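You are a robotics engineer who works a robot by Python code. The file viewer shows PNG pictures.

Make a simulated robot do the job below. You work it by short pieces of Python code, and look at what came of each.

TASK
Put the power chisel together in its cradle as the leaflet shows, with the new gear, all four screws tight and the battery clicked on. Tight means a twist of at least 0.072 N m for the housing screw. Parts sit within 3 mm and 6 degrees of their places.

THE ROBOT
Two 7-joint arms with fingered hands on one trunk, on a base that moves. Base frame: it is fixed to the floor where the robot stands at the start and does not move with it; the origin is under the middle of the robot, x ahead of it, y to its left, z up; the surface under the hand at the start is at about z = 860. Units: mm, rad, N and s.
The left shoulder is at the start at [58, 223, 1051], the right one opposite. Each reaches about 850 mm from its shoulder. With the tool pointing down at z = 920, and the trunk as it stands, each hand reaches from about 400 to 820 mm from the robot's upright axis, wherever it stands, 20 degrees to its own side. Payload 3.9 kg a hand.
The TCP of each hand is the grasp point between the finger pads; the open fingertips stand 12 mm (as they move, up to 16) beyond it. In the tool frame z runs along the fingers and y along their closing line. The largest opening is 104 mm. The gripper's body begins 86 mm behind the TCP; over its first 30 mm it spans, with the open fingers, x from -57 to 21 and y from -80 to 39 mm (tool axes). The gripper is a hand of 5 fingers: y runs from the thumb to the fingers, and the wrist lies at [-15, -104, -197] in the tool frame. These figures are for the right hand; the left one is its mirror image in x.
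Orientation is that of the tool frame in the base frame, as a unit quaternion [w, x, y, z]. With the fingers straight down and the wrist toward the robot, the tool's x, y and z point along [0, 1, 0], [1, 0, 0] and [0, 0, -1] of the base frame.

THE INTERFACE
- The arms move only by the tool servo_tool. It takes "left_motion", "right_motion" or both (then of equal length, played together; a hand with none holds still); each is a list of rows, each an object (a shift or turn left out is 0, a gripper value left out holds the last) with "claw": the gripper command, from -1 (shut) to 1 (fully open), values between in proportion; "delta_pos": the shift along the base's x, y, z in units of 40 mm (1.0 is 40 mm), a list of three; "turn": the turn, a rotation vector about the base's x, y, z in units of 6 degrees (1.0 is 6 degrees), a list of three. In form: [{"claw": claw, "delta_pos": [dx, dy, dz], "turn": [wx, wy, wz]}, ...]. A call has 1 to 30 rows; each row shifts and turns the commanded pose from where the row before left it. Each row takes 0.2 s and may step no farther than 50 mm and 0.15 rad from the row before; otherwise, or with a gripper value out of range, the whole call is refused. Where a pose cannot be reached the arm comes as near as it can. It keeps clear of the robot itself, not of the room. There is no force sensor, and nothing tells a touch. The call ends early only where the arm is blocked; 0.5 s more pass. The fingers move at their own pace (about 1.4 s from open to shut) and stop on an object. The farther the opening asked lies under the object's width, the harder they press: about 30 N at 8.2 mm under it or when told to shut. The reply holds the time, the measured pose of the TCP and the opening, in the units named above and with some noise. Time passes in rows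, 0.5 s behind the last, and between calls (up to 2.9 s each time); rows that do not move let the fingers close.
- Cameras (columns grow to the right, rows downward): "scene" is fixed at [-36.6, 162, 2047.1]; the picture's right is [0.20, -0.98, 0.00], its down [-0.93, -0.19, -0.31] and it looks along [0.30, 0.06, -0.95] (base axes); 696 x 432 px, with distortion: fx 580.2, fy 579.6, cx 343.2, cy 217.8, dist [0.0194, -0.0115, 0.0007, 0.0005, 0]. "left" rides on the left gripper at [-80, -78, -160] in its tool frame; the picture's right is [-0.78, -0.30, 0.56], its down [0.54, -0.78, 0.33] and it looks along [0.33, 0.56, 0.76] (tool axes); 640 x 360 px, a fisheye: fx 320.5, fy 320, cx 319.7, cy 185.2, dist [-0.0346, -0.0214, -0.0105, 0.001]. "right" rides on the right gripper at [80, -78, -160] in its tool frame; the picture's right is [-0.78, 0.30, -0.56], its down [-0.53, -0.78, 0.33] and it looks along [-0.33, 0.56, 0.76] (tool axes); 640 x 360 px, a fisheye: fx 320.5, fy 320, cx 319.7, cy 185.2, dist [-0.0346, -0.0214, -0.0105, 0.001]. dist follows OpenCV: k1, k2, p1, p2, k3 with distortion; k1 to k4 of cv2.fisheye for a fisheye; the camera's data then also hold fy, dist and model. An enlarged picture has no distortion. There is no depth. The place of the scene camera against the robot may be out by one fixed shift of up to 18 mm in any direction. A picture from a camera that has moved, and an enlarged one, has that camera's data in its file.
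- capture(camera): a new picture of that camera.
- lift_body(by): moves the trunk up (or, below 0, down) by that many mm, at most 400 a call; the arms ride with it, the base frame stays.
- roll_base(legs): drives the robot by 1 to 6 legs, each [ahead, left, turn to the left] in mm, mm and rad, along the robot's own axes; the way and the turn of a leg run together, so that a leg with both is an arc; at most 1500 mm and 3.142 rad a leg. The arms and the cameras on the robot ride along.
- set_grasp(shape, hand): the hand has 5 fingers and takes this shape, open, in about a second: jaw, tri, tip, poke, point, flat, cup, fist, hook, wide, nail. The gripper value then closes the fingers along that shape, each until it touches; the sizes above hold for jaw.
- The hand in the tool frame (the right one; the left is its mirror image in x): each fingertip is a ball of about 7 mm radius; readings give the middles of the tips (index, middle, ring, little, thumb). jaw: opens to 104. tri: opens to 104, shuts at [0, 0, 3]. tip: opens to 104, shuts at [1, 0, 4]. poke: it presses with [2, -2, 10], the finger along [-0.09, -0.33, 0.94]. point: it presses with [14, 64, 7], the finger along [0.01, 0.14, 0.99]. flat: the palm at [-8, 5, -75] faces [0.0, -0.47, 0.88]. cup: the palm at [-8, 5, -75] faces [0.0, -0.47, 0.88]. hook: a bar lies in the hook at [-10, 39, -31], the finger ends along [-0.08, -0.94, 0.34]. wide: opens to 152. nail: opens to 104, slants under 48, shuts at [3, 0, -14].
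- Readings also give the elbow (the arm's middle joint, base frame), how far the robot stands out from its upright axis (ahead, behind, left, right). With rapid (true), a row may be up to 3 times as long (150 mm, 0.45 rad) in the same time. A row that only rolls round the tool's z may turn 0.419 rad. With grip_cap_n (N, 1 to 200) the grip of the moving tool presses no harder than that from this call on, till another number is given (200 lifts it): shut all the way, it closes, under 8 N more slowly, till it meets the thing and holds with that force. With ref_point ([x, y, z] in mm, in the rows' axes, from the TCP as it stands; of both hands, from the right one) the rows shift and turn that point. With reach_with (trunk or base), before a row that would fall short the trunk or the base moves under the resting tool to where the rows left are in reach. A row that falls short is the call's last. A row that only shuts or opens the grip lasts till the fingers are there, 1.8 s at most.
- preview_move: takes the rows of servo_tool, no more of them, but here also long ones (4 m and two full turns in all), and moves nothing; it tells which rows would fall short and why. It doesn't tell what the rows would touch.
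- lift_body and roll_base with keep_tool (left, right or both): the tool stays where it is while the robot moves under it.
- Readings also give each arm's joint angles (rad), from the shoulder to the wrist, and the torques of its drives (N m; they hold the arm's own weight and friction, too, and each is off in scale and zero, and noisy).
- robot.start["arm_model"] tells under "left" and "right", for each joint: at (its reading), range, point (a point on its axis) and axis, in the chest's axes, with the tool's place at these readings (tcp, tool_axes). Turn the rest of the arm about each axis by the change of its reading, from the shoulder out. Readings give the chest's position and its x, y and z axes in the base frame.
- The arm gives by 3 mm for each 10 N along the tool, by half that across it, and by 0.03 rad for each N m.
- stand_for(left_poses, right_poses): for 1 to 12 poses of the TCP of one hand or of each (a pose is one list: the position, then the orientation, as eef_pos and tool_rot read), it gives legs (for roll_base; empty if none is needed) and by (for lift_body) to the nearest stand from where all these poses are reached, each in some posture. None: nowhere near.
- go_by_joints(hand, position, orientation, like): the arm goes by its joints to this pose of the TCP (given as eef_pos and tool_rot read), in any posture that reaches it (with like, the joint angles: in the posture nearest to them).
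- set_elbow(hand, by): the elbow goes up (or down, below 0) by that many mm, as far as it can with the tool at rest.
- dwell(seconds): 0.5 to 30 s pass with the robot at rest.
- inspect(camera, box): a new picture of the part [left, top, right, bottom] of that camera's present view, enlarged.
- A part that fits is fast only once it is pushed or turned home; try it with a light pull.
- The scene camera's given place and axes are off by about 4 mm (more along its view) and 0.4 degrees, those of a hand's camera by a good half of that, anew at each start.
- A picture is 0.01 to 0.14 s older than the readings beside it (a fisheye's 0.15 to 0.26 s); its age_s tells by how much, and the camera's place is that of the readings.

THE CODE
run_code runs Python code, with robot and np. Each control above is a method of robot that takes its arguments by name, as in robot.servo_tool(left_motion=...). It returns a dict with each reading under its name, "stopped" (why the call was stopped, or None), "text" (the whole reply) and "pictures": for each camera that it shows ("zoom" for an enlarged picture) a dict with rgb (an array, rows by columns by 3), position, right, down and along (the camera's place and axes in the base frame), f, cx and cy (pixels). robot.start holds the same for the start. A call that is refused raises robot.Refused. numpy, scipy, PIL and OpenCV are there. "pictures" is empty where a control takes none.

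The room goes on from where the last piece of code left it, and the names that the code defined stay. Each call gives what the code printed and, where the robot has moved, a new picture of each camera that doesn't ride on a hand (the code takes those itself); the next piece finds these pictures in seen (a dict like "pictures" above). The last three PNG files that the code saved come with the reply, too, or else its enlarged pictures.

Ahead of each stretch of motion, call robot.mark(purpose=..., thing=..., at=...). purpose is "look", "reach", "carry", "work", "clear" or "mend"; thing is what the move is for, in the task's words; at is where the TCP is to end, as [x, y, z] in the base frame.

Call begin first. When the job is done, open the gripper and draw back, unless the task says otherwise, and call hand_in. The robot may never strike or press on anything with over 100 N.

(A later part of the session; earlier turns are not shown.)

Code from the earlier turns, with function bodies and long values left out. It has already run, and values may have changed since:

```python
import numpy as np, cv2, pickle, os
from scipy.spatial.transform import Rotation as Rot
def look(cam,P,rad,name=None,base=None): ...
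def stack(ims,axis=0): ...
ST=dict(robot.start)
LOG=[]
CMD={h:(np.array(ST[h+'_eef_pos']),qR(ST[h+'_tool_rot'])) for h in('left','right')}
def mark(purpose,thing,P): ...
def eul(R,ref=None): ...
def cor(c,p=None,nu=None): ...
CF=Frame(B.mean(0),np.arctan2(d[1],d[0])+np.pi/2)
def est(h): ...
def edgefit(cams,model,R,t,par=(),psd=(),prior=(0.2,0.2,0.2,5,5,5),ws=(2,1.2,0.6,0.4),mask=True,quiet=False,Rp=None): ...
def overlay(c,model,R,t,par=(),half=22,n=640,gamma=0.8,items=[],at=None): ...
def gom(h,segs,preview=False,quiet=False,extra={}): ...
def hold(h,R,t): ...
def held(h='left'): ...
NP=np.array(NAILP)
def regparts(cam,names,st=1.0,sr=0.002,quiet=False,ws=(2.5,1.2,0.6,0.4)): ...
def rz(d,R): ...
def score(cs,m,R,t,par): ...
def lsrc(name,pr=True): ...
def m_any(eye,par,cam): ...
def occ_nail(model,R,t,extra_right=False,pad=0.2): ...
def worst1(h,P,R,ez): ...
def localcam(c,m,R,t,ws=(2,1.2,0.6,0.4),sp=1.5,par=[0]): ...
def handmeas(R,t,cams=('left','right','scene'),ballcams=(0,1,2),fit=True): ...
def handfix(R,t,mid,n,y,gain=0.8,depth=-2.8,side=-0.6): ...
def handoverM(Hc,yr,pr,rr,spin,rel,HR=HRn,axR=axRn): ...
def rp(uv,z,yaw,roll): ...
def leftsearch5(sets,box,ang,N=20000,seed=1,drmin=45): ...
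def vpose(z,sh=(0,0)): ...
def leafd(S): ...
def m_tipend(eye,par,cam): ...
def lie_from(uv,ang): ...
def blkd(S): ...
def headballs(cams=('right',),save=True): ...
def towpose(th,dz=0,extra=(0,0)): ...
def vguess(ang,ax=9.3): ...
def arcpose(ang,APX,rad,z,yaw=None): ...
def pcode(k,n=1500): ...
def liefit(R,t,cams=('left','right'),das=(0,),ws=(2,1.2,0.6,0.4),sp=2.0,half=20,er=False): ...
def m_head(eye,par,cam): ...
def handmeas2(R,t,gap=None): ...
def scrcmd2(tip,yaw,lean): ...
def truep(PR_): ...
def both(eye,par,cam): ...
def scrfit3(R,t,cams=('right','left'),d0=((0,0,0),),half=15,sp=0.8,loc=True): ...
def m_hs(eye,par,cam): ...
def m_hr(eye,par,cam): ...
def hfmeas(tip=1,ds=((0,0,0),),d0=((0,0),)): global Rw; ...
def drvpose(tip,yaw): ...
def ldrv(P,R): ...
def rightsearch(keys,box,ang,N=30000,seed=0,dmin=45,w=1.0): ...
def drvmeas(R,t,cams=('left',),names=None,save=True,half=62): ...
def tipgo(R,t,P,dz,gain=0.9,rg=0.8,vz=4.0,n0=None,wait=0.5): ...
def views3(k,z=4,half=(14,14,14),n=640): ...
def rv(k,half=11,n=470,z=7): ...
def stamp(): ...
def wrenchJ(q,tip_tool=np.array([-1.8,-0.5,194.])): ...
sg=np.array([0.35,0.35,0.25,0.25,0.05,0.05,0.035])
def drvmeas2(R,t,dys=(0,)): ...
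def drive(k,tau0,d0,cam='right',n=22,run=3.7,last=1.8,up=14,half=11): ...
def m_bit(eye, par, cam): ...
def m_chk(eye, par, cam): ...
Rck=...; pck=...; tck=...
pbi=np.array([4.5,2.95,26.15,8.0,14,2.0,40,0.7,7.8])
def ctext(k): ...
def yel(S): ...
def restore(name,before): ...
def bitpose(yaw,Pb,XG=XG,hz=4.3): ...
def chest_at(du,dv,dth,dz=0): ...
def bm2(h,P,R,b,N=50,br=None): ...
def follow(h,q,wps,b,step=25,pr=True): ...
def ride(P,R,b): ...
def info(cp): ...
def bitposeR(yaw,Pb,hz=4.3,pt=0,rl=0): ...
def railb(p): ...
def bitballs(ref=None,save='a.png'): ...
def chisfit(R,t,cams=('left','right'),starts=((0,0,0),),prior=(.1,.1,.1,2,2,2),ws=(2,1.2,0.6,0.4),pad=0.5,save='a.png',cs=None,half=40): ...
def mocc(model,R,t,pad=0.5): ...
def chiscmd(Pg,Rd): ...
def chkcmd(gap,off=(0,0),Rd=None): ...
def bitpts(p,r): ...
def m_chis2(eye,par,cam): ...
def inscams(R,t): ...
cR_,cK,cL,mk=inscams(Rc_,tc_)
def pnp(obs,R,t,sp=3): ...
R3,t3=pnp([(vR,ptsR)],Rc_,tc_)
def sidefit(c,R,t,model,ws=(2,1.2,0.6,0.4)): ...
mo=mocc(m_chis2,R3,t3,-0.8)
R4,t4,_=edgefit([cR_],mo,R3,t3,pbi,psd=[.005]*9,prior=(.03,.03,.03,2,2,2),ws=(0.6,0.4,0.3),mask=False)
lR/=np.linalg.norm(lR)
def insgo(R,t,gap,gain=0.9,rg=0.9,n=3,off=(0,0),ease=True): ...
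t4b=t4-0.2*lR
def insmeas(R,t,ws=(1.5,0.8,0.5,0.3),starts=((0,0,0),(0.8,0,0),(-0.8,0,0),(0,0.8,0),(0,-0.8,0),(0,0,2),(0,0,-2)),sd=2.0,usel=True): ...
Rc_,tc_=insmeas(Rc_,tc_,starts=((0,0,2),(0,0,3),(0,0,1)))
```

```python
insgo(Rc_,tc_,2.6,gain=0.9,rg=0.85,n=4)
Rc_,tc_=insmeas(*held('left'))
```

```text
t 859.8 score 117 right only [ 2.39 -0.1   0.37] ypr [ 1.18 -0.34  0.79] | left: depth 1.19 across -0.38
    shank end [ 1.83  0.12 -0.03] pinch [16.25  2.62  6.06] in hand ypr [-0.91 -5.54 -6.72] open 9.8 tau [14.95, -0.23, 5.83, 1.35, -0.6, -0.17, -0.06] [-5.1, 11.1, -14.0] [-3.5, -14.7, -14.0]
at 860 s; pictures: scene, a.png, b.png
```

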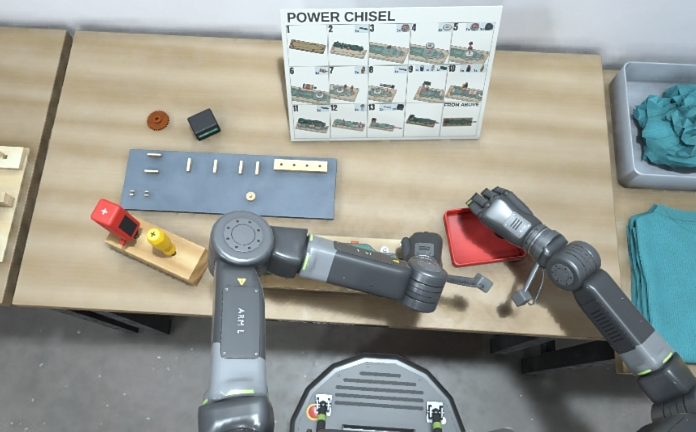

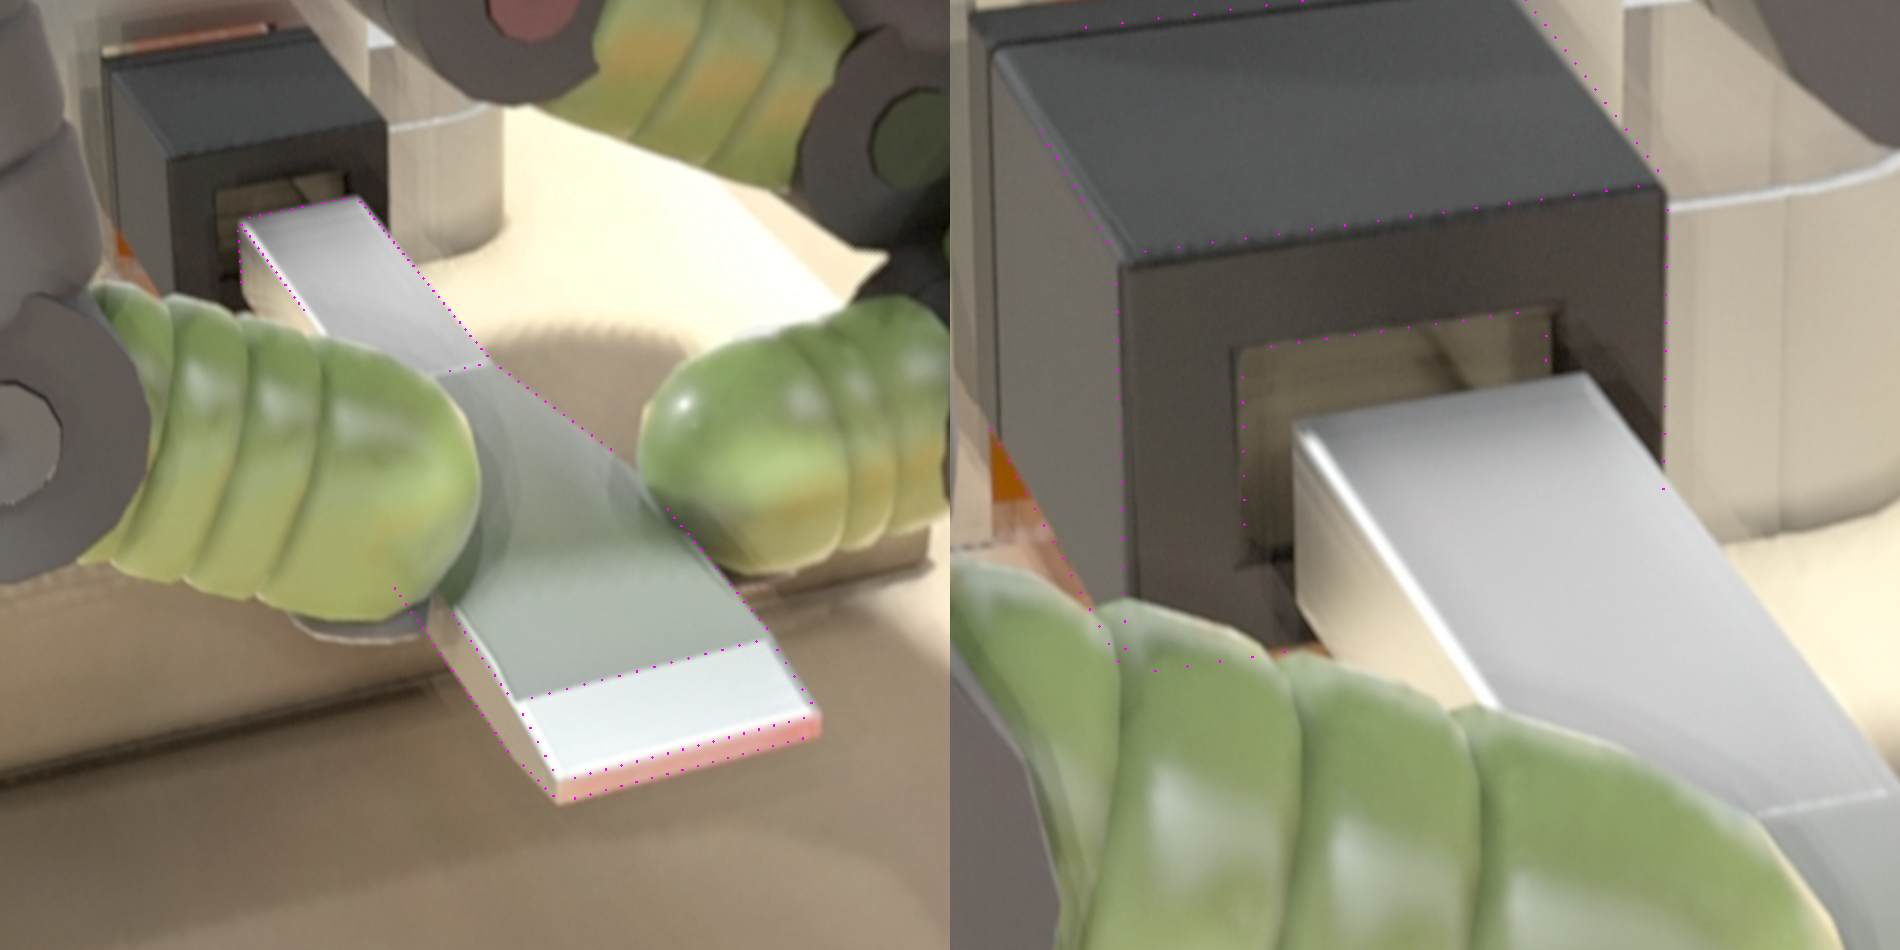

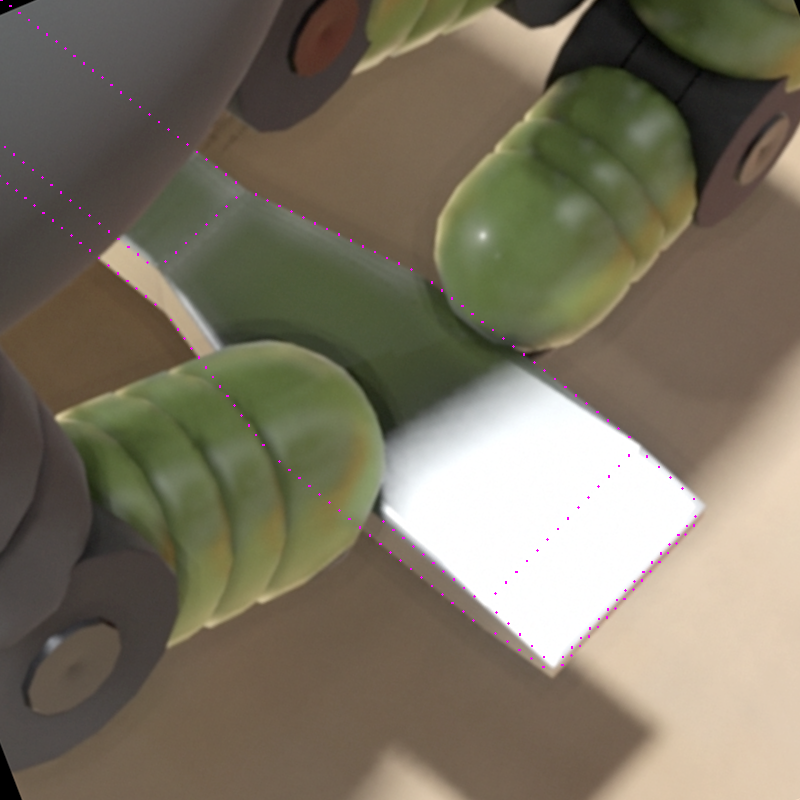

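```python
mark('work','bit',CMD['left'][0]+Rck@[-19,0,0])
tauI=np.mean([L_['left_joint torques'] for L_ in LOG[-2:]],0)
insgo(Rc_,tc_,-6.0,gain=0.5,rg=0.6,n=4,ease=False)
Rc_,tc_=insmeas(*held('left'))
```

```text
t 861.1 score 97 right only [-5.33 -0.03  0.04] ypr [-0.03 -0.4   0.8 ] | left: depth -0.40 across 0.20
    shank end [-5.14 -0.1   0.17] pinch [16.23  3.74  5.46] in hand ypr [-0.97 -5.65 -7.2 ] open 9.6 tau [13.9, -0.2, 5.29, 1.51, -0.76, -0.1, -0.05] [-5.1, 11.1, -14.0] [-3.5, -14.7, -14.0]
at 861 s; pictures: scene, a.png, b.png
```

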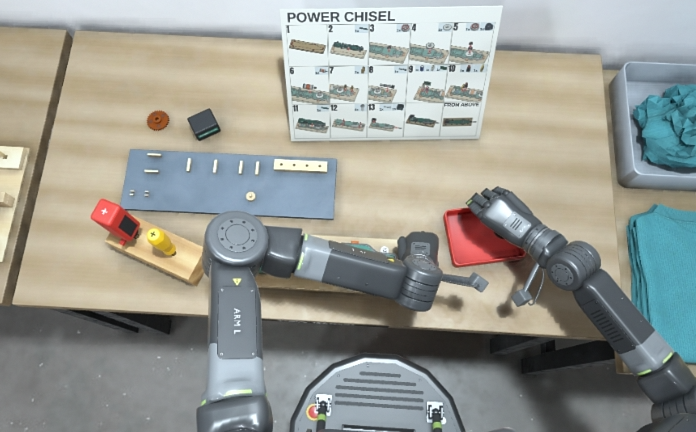

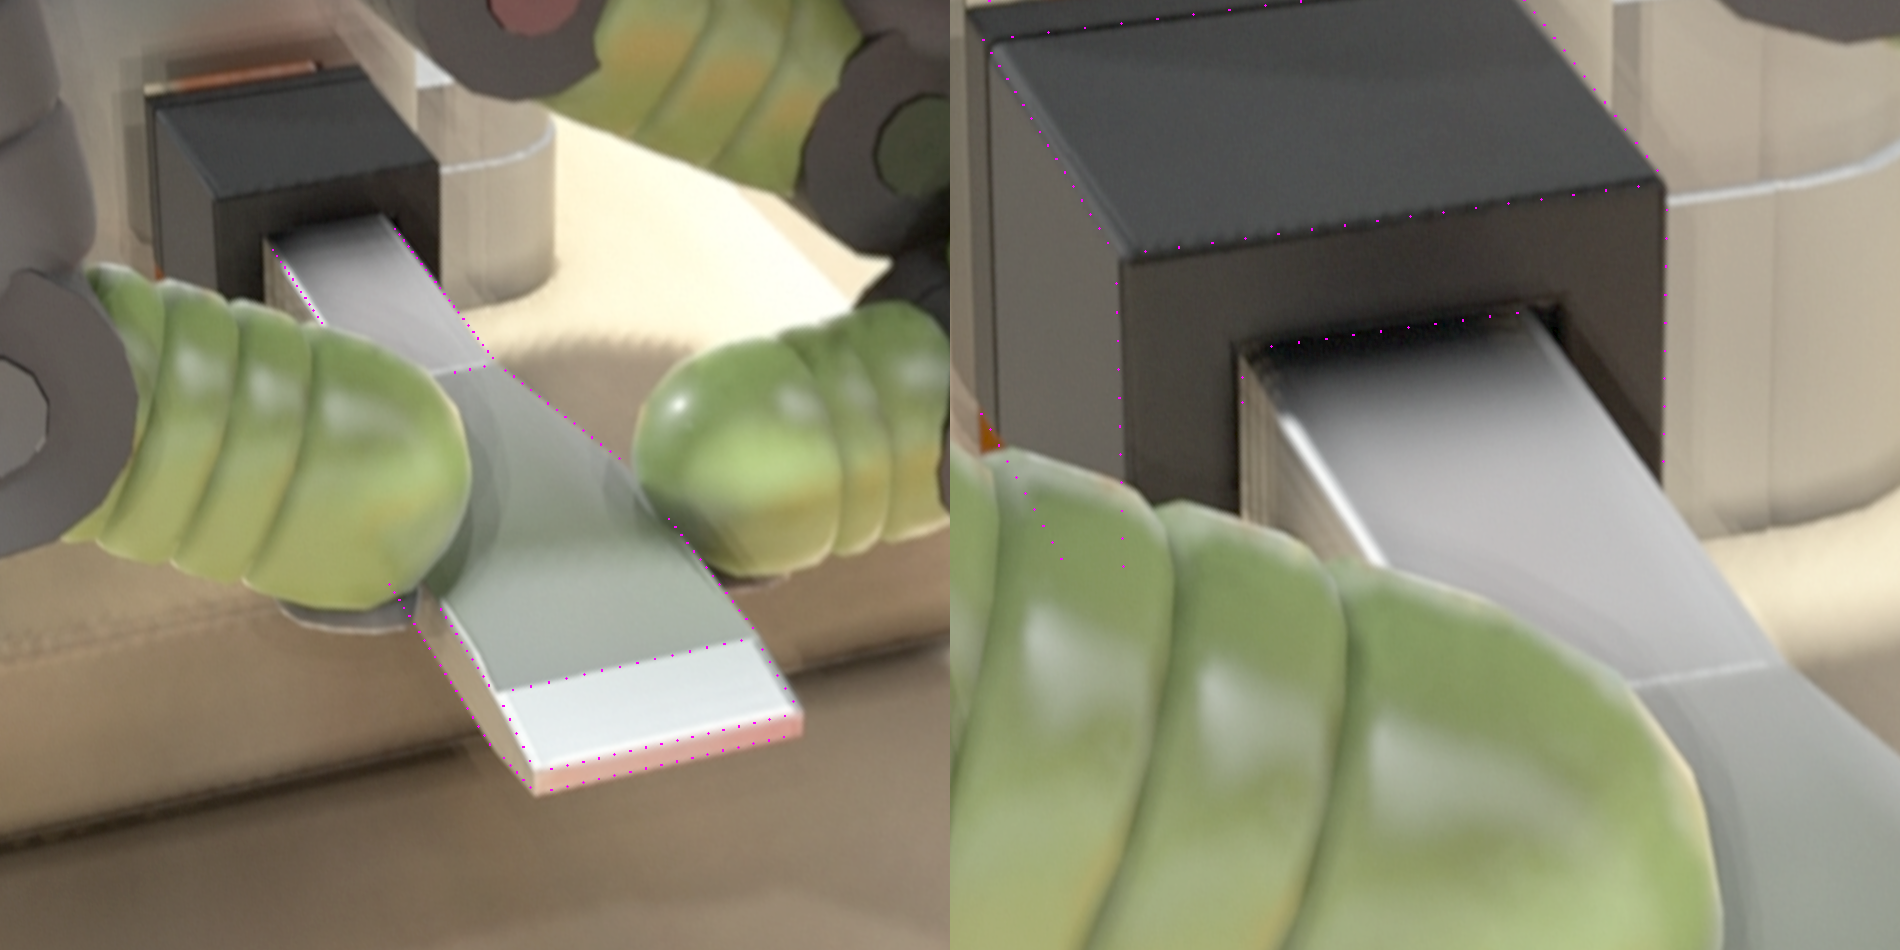

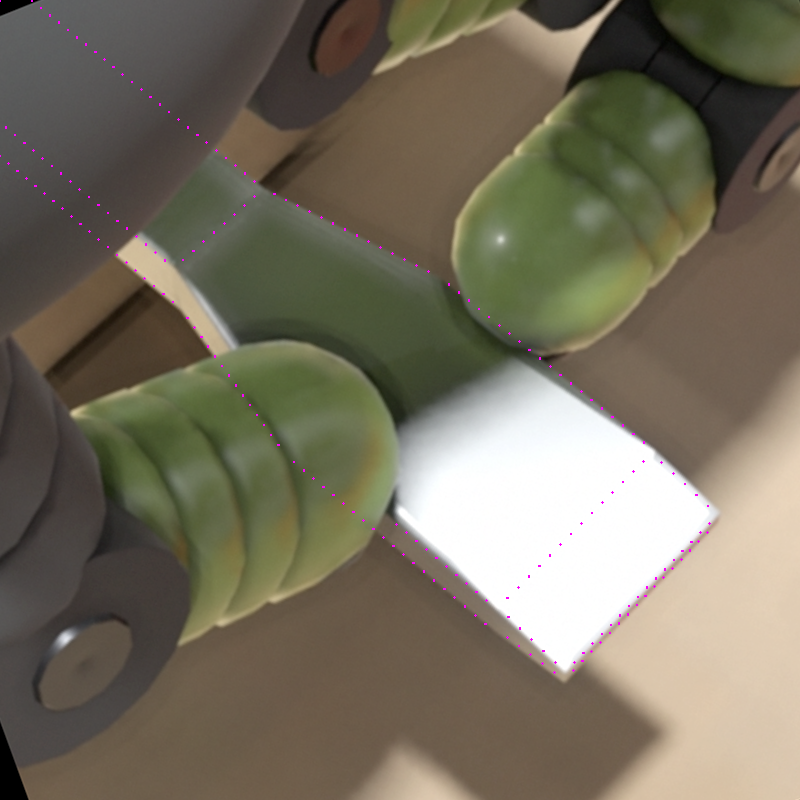

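```python
hold('left',Rc_,tc_); Pq,Rq=CMD['left']
gom('left',[([(Pq+Rck@[-12.5,0,0],Rq)],dict(n=5,ease=False))])
Rh,th=held('left')
Rc_,tc_=insmeas(Rh,th+Rck@[2.0,0,0],starts=((0,0,0),(0.6,0.6,0),(-0.6,-0.6,0),(1.2,1.2,0),(0.8,0,0),(-0.8,0,0)))
Jm=wrenchJ(np.array(ST['left_joint angles'])); _=lsrc('wrenchJ')
```

```text
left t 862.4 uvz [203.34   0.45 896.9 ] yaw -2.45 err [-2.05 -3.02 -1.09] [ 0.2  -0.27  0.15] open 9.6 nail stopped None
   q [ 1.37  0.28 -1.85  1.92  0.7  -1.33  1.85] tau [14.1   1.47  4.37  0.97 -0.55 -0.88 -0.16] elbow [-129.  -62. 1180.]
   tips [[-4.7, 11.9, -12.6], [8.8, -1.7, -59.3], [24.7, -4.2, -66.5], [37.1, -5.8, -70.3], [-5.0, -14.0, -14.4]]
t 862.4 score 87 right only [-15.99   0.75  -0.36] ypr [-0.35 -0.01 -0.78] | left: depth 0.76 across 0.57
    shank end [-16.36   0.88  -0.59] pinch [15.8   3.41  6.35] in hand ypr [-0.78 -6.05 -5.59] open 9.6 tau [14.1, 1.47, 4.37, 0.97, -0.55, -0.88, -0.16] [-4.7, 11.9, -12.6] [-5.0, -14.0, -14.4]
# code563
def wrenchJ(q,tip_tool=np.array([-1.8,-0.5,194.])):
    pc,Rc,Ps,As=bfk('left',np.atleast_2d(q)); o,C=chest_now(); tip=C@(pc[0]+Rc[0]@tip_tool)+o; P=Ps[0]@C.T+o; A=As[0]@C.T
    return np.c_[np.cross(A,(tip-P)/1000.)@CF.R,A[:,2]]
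at 862 s; pictures: scene, a.png, b.png
```

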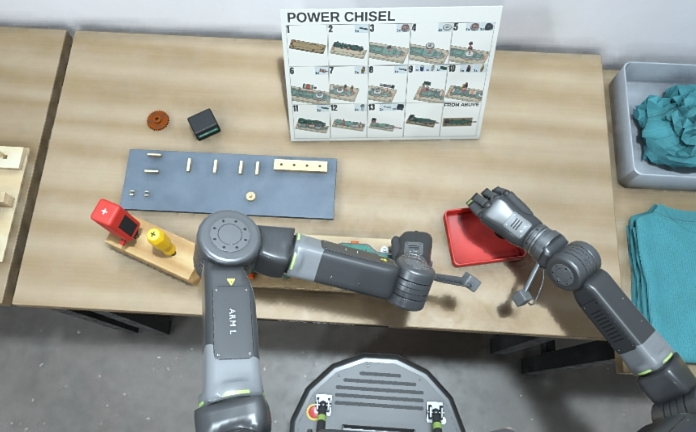

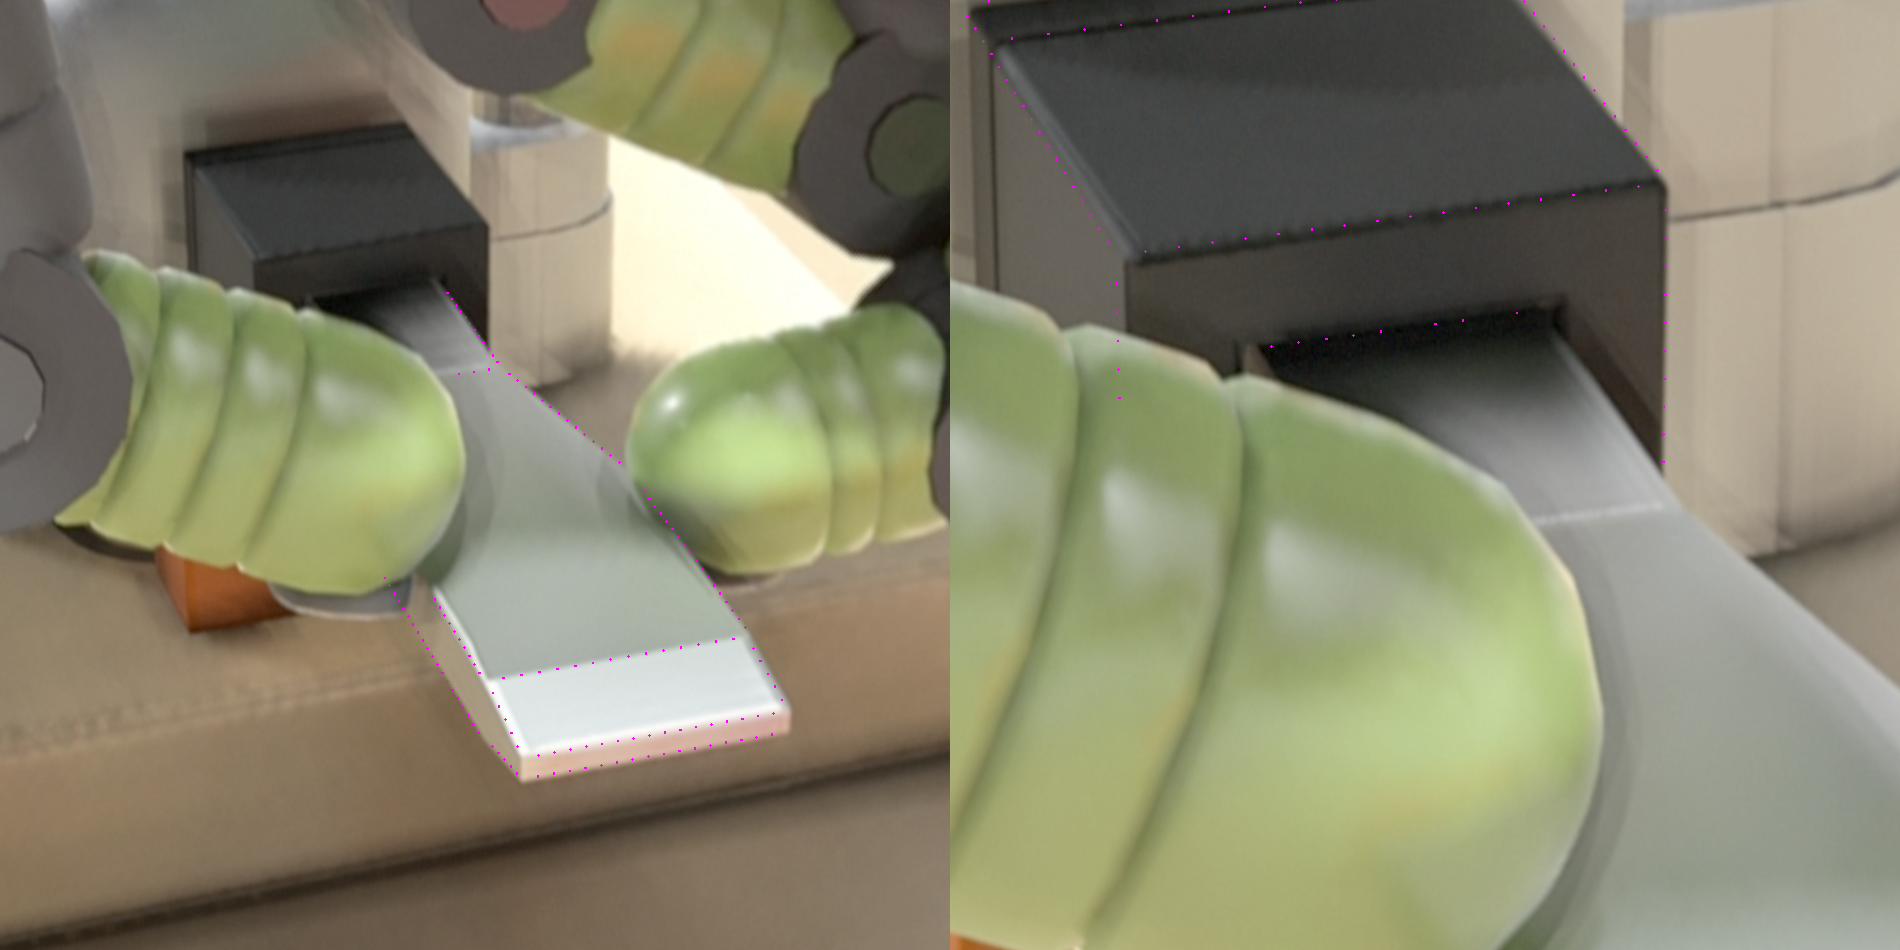

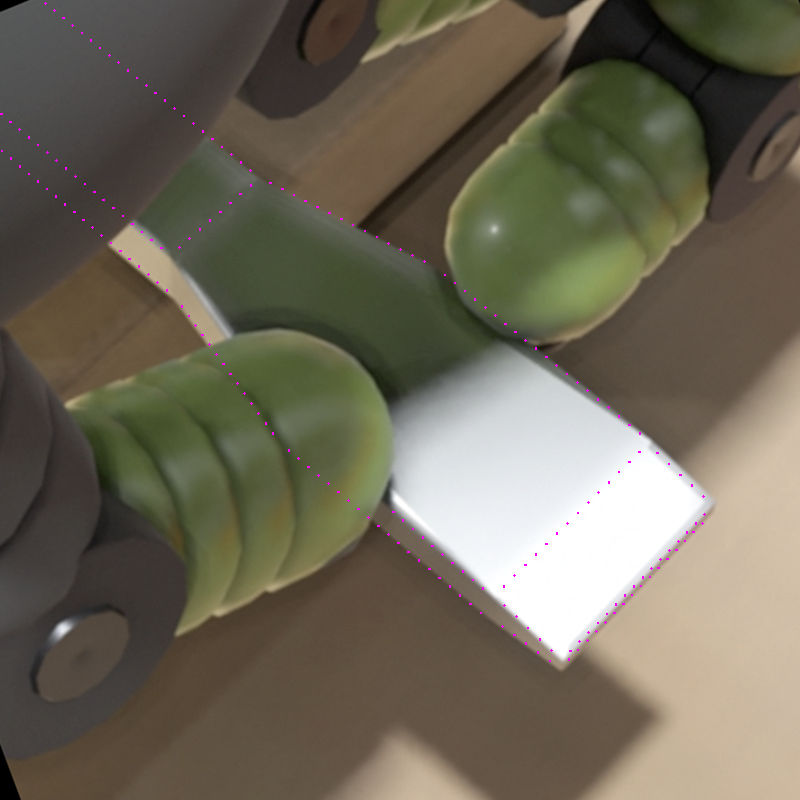

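```python
def lforce(tau0,tip=NP):
    Jm=wrenchJ(np.array(ST['left_joint angles']),tip_tool=np.array(tip,float))[:,:3]; return -(np.linalg.pinv(Jm/sg[:,None])@((np.array(ST['left_joint torques'])-tau0)/sg))
tauI=np.array([13.9,-0.2,5.29,1.45,-0.7,-0.14,-0.06]); print('force on hand',lforce(tauI))
def chknow():
    base=regparts('right',['blk','boltBR','boltFR','Lnn','Lnf'],quiet=False); c=cor(look('right',tck,24,base=base)); c.update({a:cor(base)[a] for a in('position','right','down','along')})
    return c
c=chknow(); overlay(c,m_chk,Rck,tck,pck,half=24,n=1100,at=tck+Rck@[-3,0,0],gamma=0.55).save('a.png')
```

```text
force on hand [ 3.75 -0.04 -0.19]
  right true [307.62 113.48 944.7 ] yaw 64.48 true-cmd [ 1.14  1.18 -0.29] blk 79/107 boltFR 49/50 Lnn 28/60 Lnf 31/89
at 862 s; pictures: a.png
```

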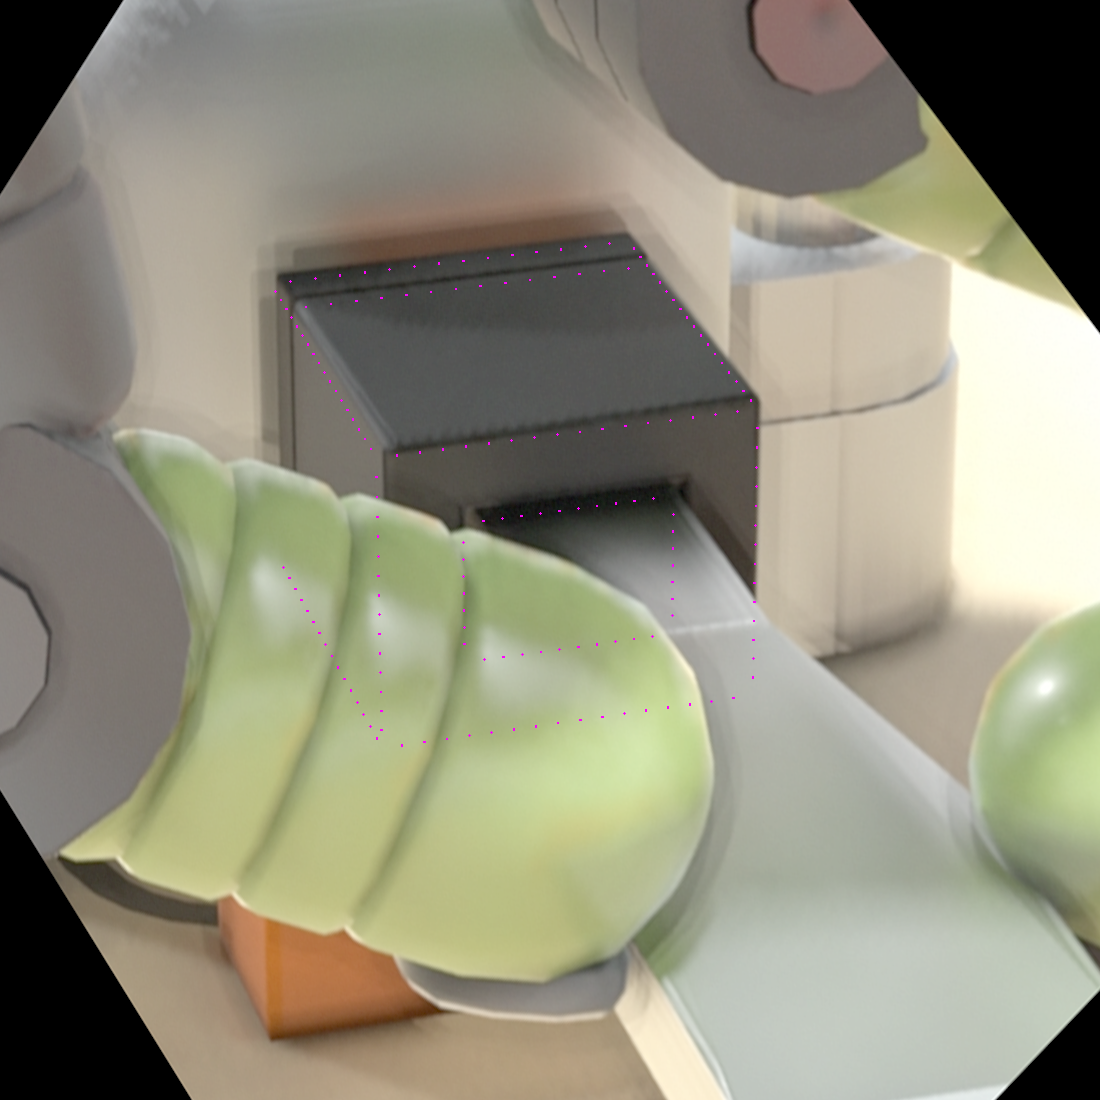

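```python
hold('left',Rc_,tc_); Pq,Rq=CMD['left']; PHOME=Pq.copy()
gom('left',[([(Pq+Rck@[-4.0,-0.3,-0.2],Rq)],dict(n=3,ease=False))])
print('force on hand',lforce(tauI))
Rc_,tc_=insmeas(Rc_,tc_,starts=((0,0,0),(0.6,0.6,0),(-0.6,-0.6,0),(-1.2,-1.2,0),(0.8,0,0),(-0.8,0,0)))
c=chknow(); overlay(c,m_chk,Rck,tck,pck,half=24,n=900,at=tck+Rck@[-3,0,0],gamma=0.55).save('c.png')
```

```text
left t 863.4 uvz [200.28  -0.53 897.  ] yaw -2.45 err [-1.12 -3.75 -0.79] [ 0.2  -0.27  0.15] open 9.5 nail stopped None
   q [ 1.37  0.29 -1.85  1.93  0.69 -1.33  1.85] tau [14.19  1.51  4.13  1.2  -0.43 -0.81 -0.17] elbow [-134.  -60. 1182.]
   tips [[-4.7, 11.9, -12.6], [8.8, -1.7, -59.3], [24.7, -4.2, -66.5], [37.1, -5.8, -70.3], [-5.0, -14.0, -14.4]]
force on hand [ 3.69  0.59 -0.09]
t 863.4 score 92 right only [-16.15   0.77  -0.1 ] ypr [-0.86  1.31 -1.88] | left: depth 1.67 across -0.20
    shank end [-16.95   1.05  -0.62] pinch [12.63  1.94  7.74] in hand ypr [-0.53 -7.46 -4.43] open 9.5 tau [14.19, 1.51, 4.13, 1.2, -0.43, -0.81, -0.17] [-4.7, 11.9, -12.6] [-5.0, -14.0, -14.4]
  right true [308.65 113.66 945.47] yaw 64.51 true-cmd [2.16 1.36 0.48] blk 100/130 boltFR 37/50 Lnn 10/27 Lnf 64/104
at 863 s; pictures: scene, a.png, b.png, c.png
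```

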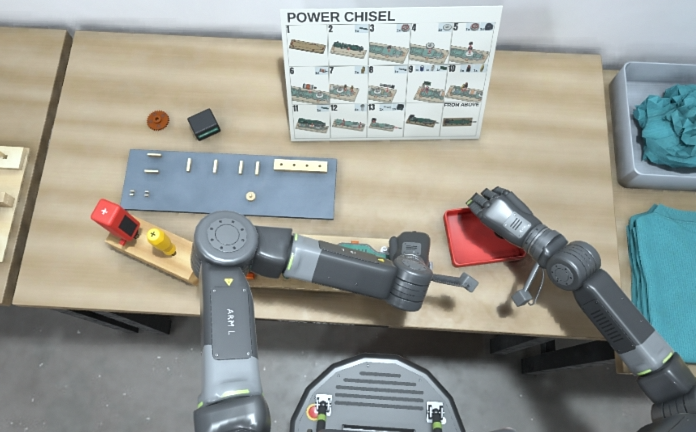

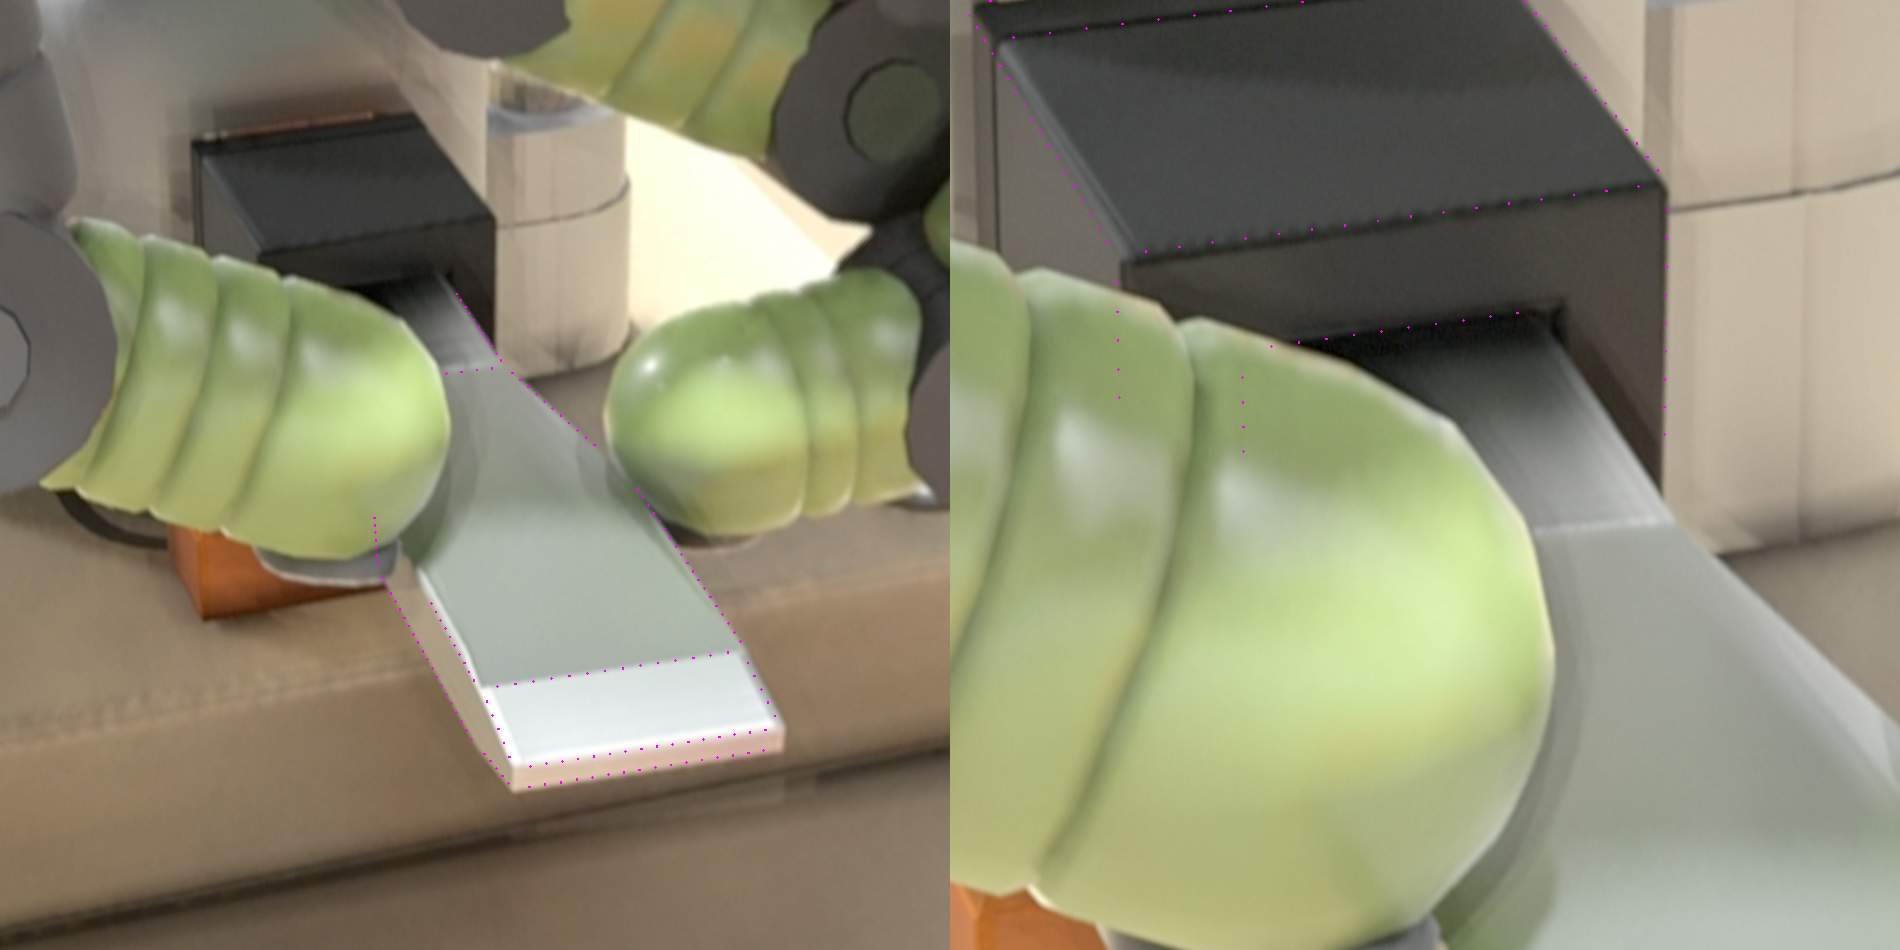

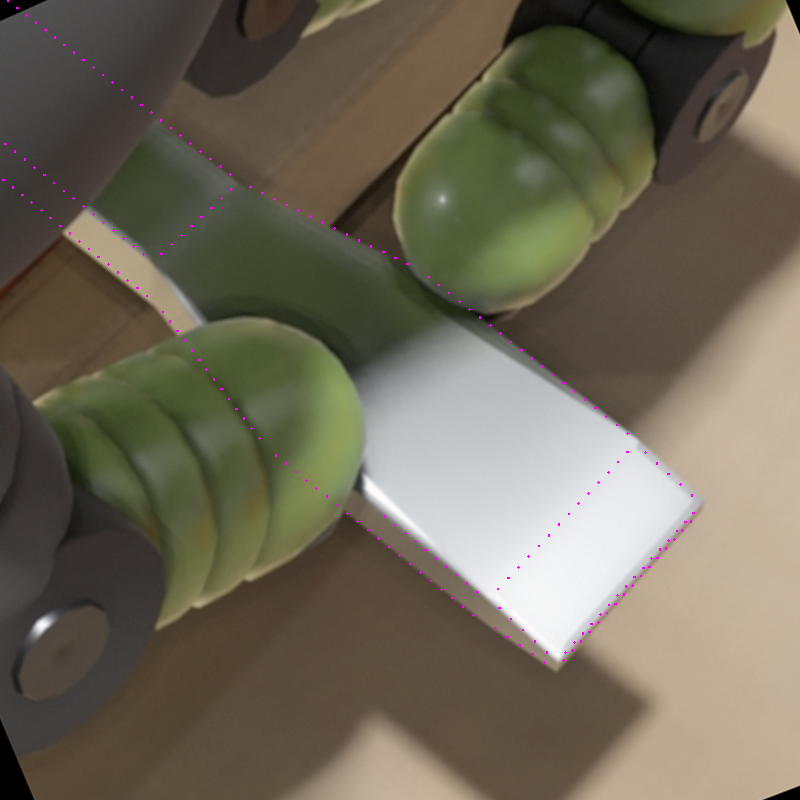

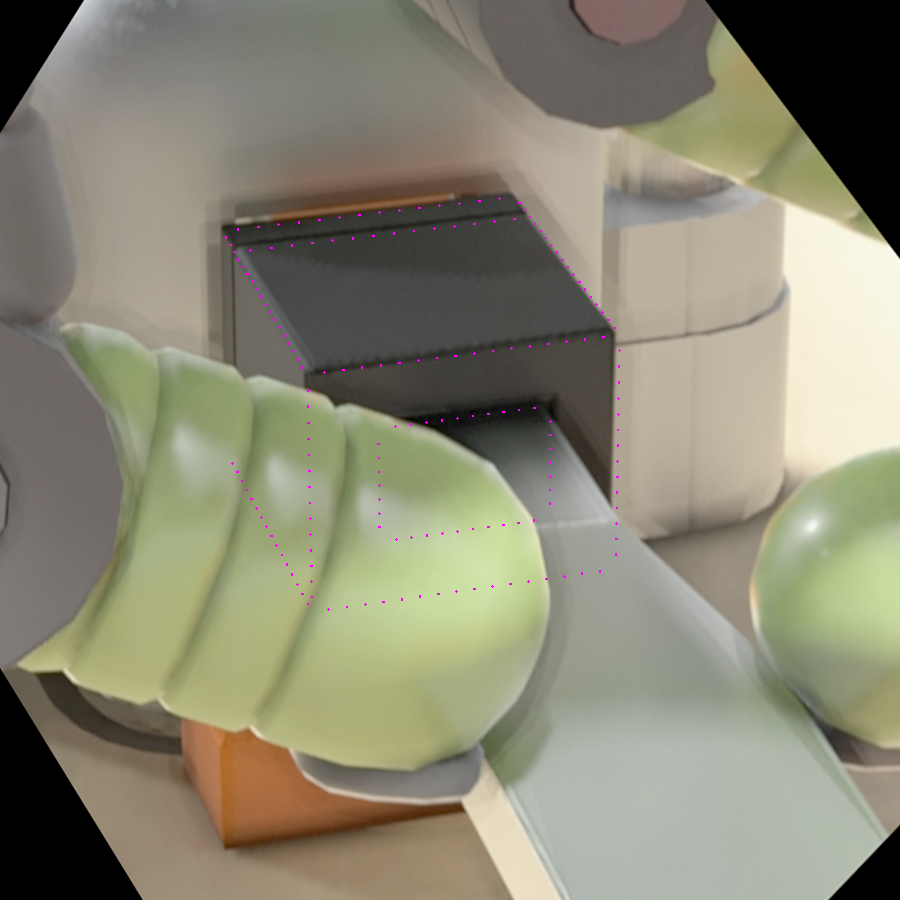

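```python
Pq,Rq=CMD['left']
mark('work','bit',Pq+Rck@[5.5,0,0])
gom('left',[([(Pq+Rck@[5.5,0,-0.6],Rq)],dict(n=3,ease=False))])
print('force on hand',lforce(tauI))
Rc_,tc_=insmeas(Rck,tck+Rck@[12.3,0,0],starts=((0,0,0),(0.6,0.6,0),(1.2,1.2,0),(1.6,2.2,0),(0.8,0,0),(-0.8,0,0),(0,1,0)))
c=chknow(); overlay(c,m_chk,Rck,tck,pck,half=24,n=900,at=tck+Rck@[-3,0,0],gamma=0.55).save('c.png')
```

```text
left t 864.4 uvz [203.23   0.36 895.7 ] yaw -2.45 err [-3.66 -2.79 -1.49] [ 0.05 -0.1   0.13] open 9.6 nail stopped None
   q [ 1.37  0.28 -1.85  1.92  0.69 -1.33  1.85] tau [13.47 -1.15  5.15  1.02 -0.78  0.06  0.06] elbow [-133.  -61. 1176.]
   tips [[-4.3, 10.9, -14.6], [8.8, -1.7, -59.3], [24.7, -4.2, -66.5], [37.1, -5.8, -70.3], [-4.6, -14.2, -15.2]]
force on hand [-1.72 -1.13  2.07]
t 864.4 score 56 right only [-18.54   0.89  -0.44] ypr [-2.01  0.21 -1.39] | left: depth -0.43 across 0.70
    shank end [-18.33   0.82  -0.31] pinch [16.55  3.73  6.23] in hand ypr [ 0.83 -6.25 -5.03] open 9.6 tau [13.47, -1.15, 5.15, 1.02, -0.78, 0.06, 0.06] [-4.3, 10.9, -14.6] [-4.6, -14.2, -15.2]
  right true [307.52 113.36 945.17] yaw 64.50 true-cmd [1.03 1.06 0.18] blk 82/121 boltFR 47/50 Lnn 25/68 Lnf 36/75
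at 864 s; pictures: scene, a.png, b.png, c.png
```

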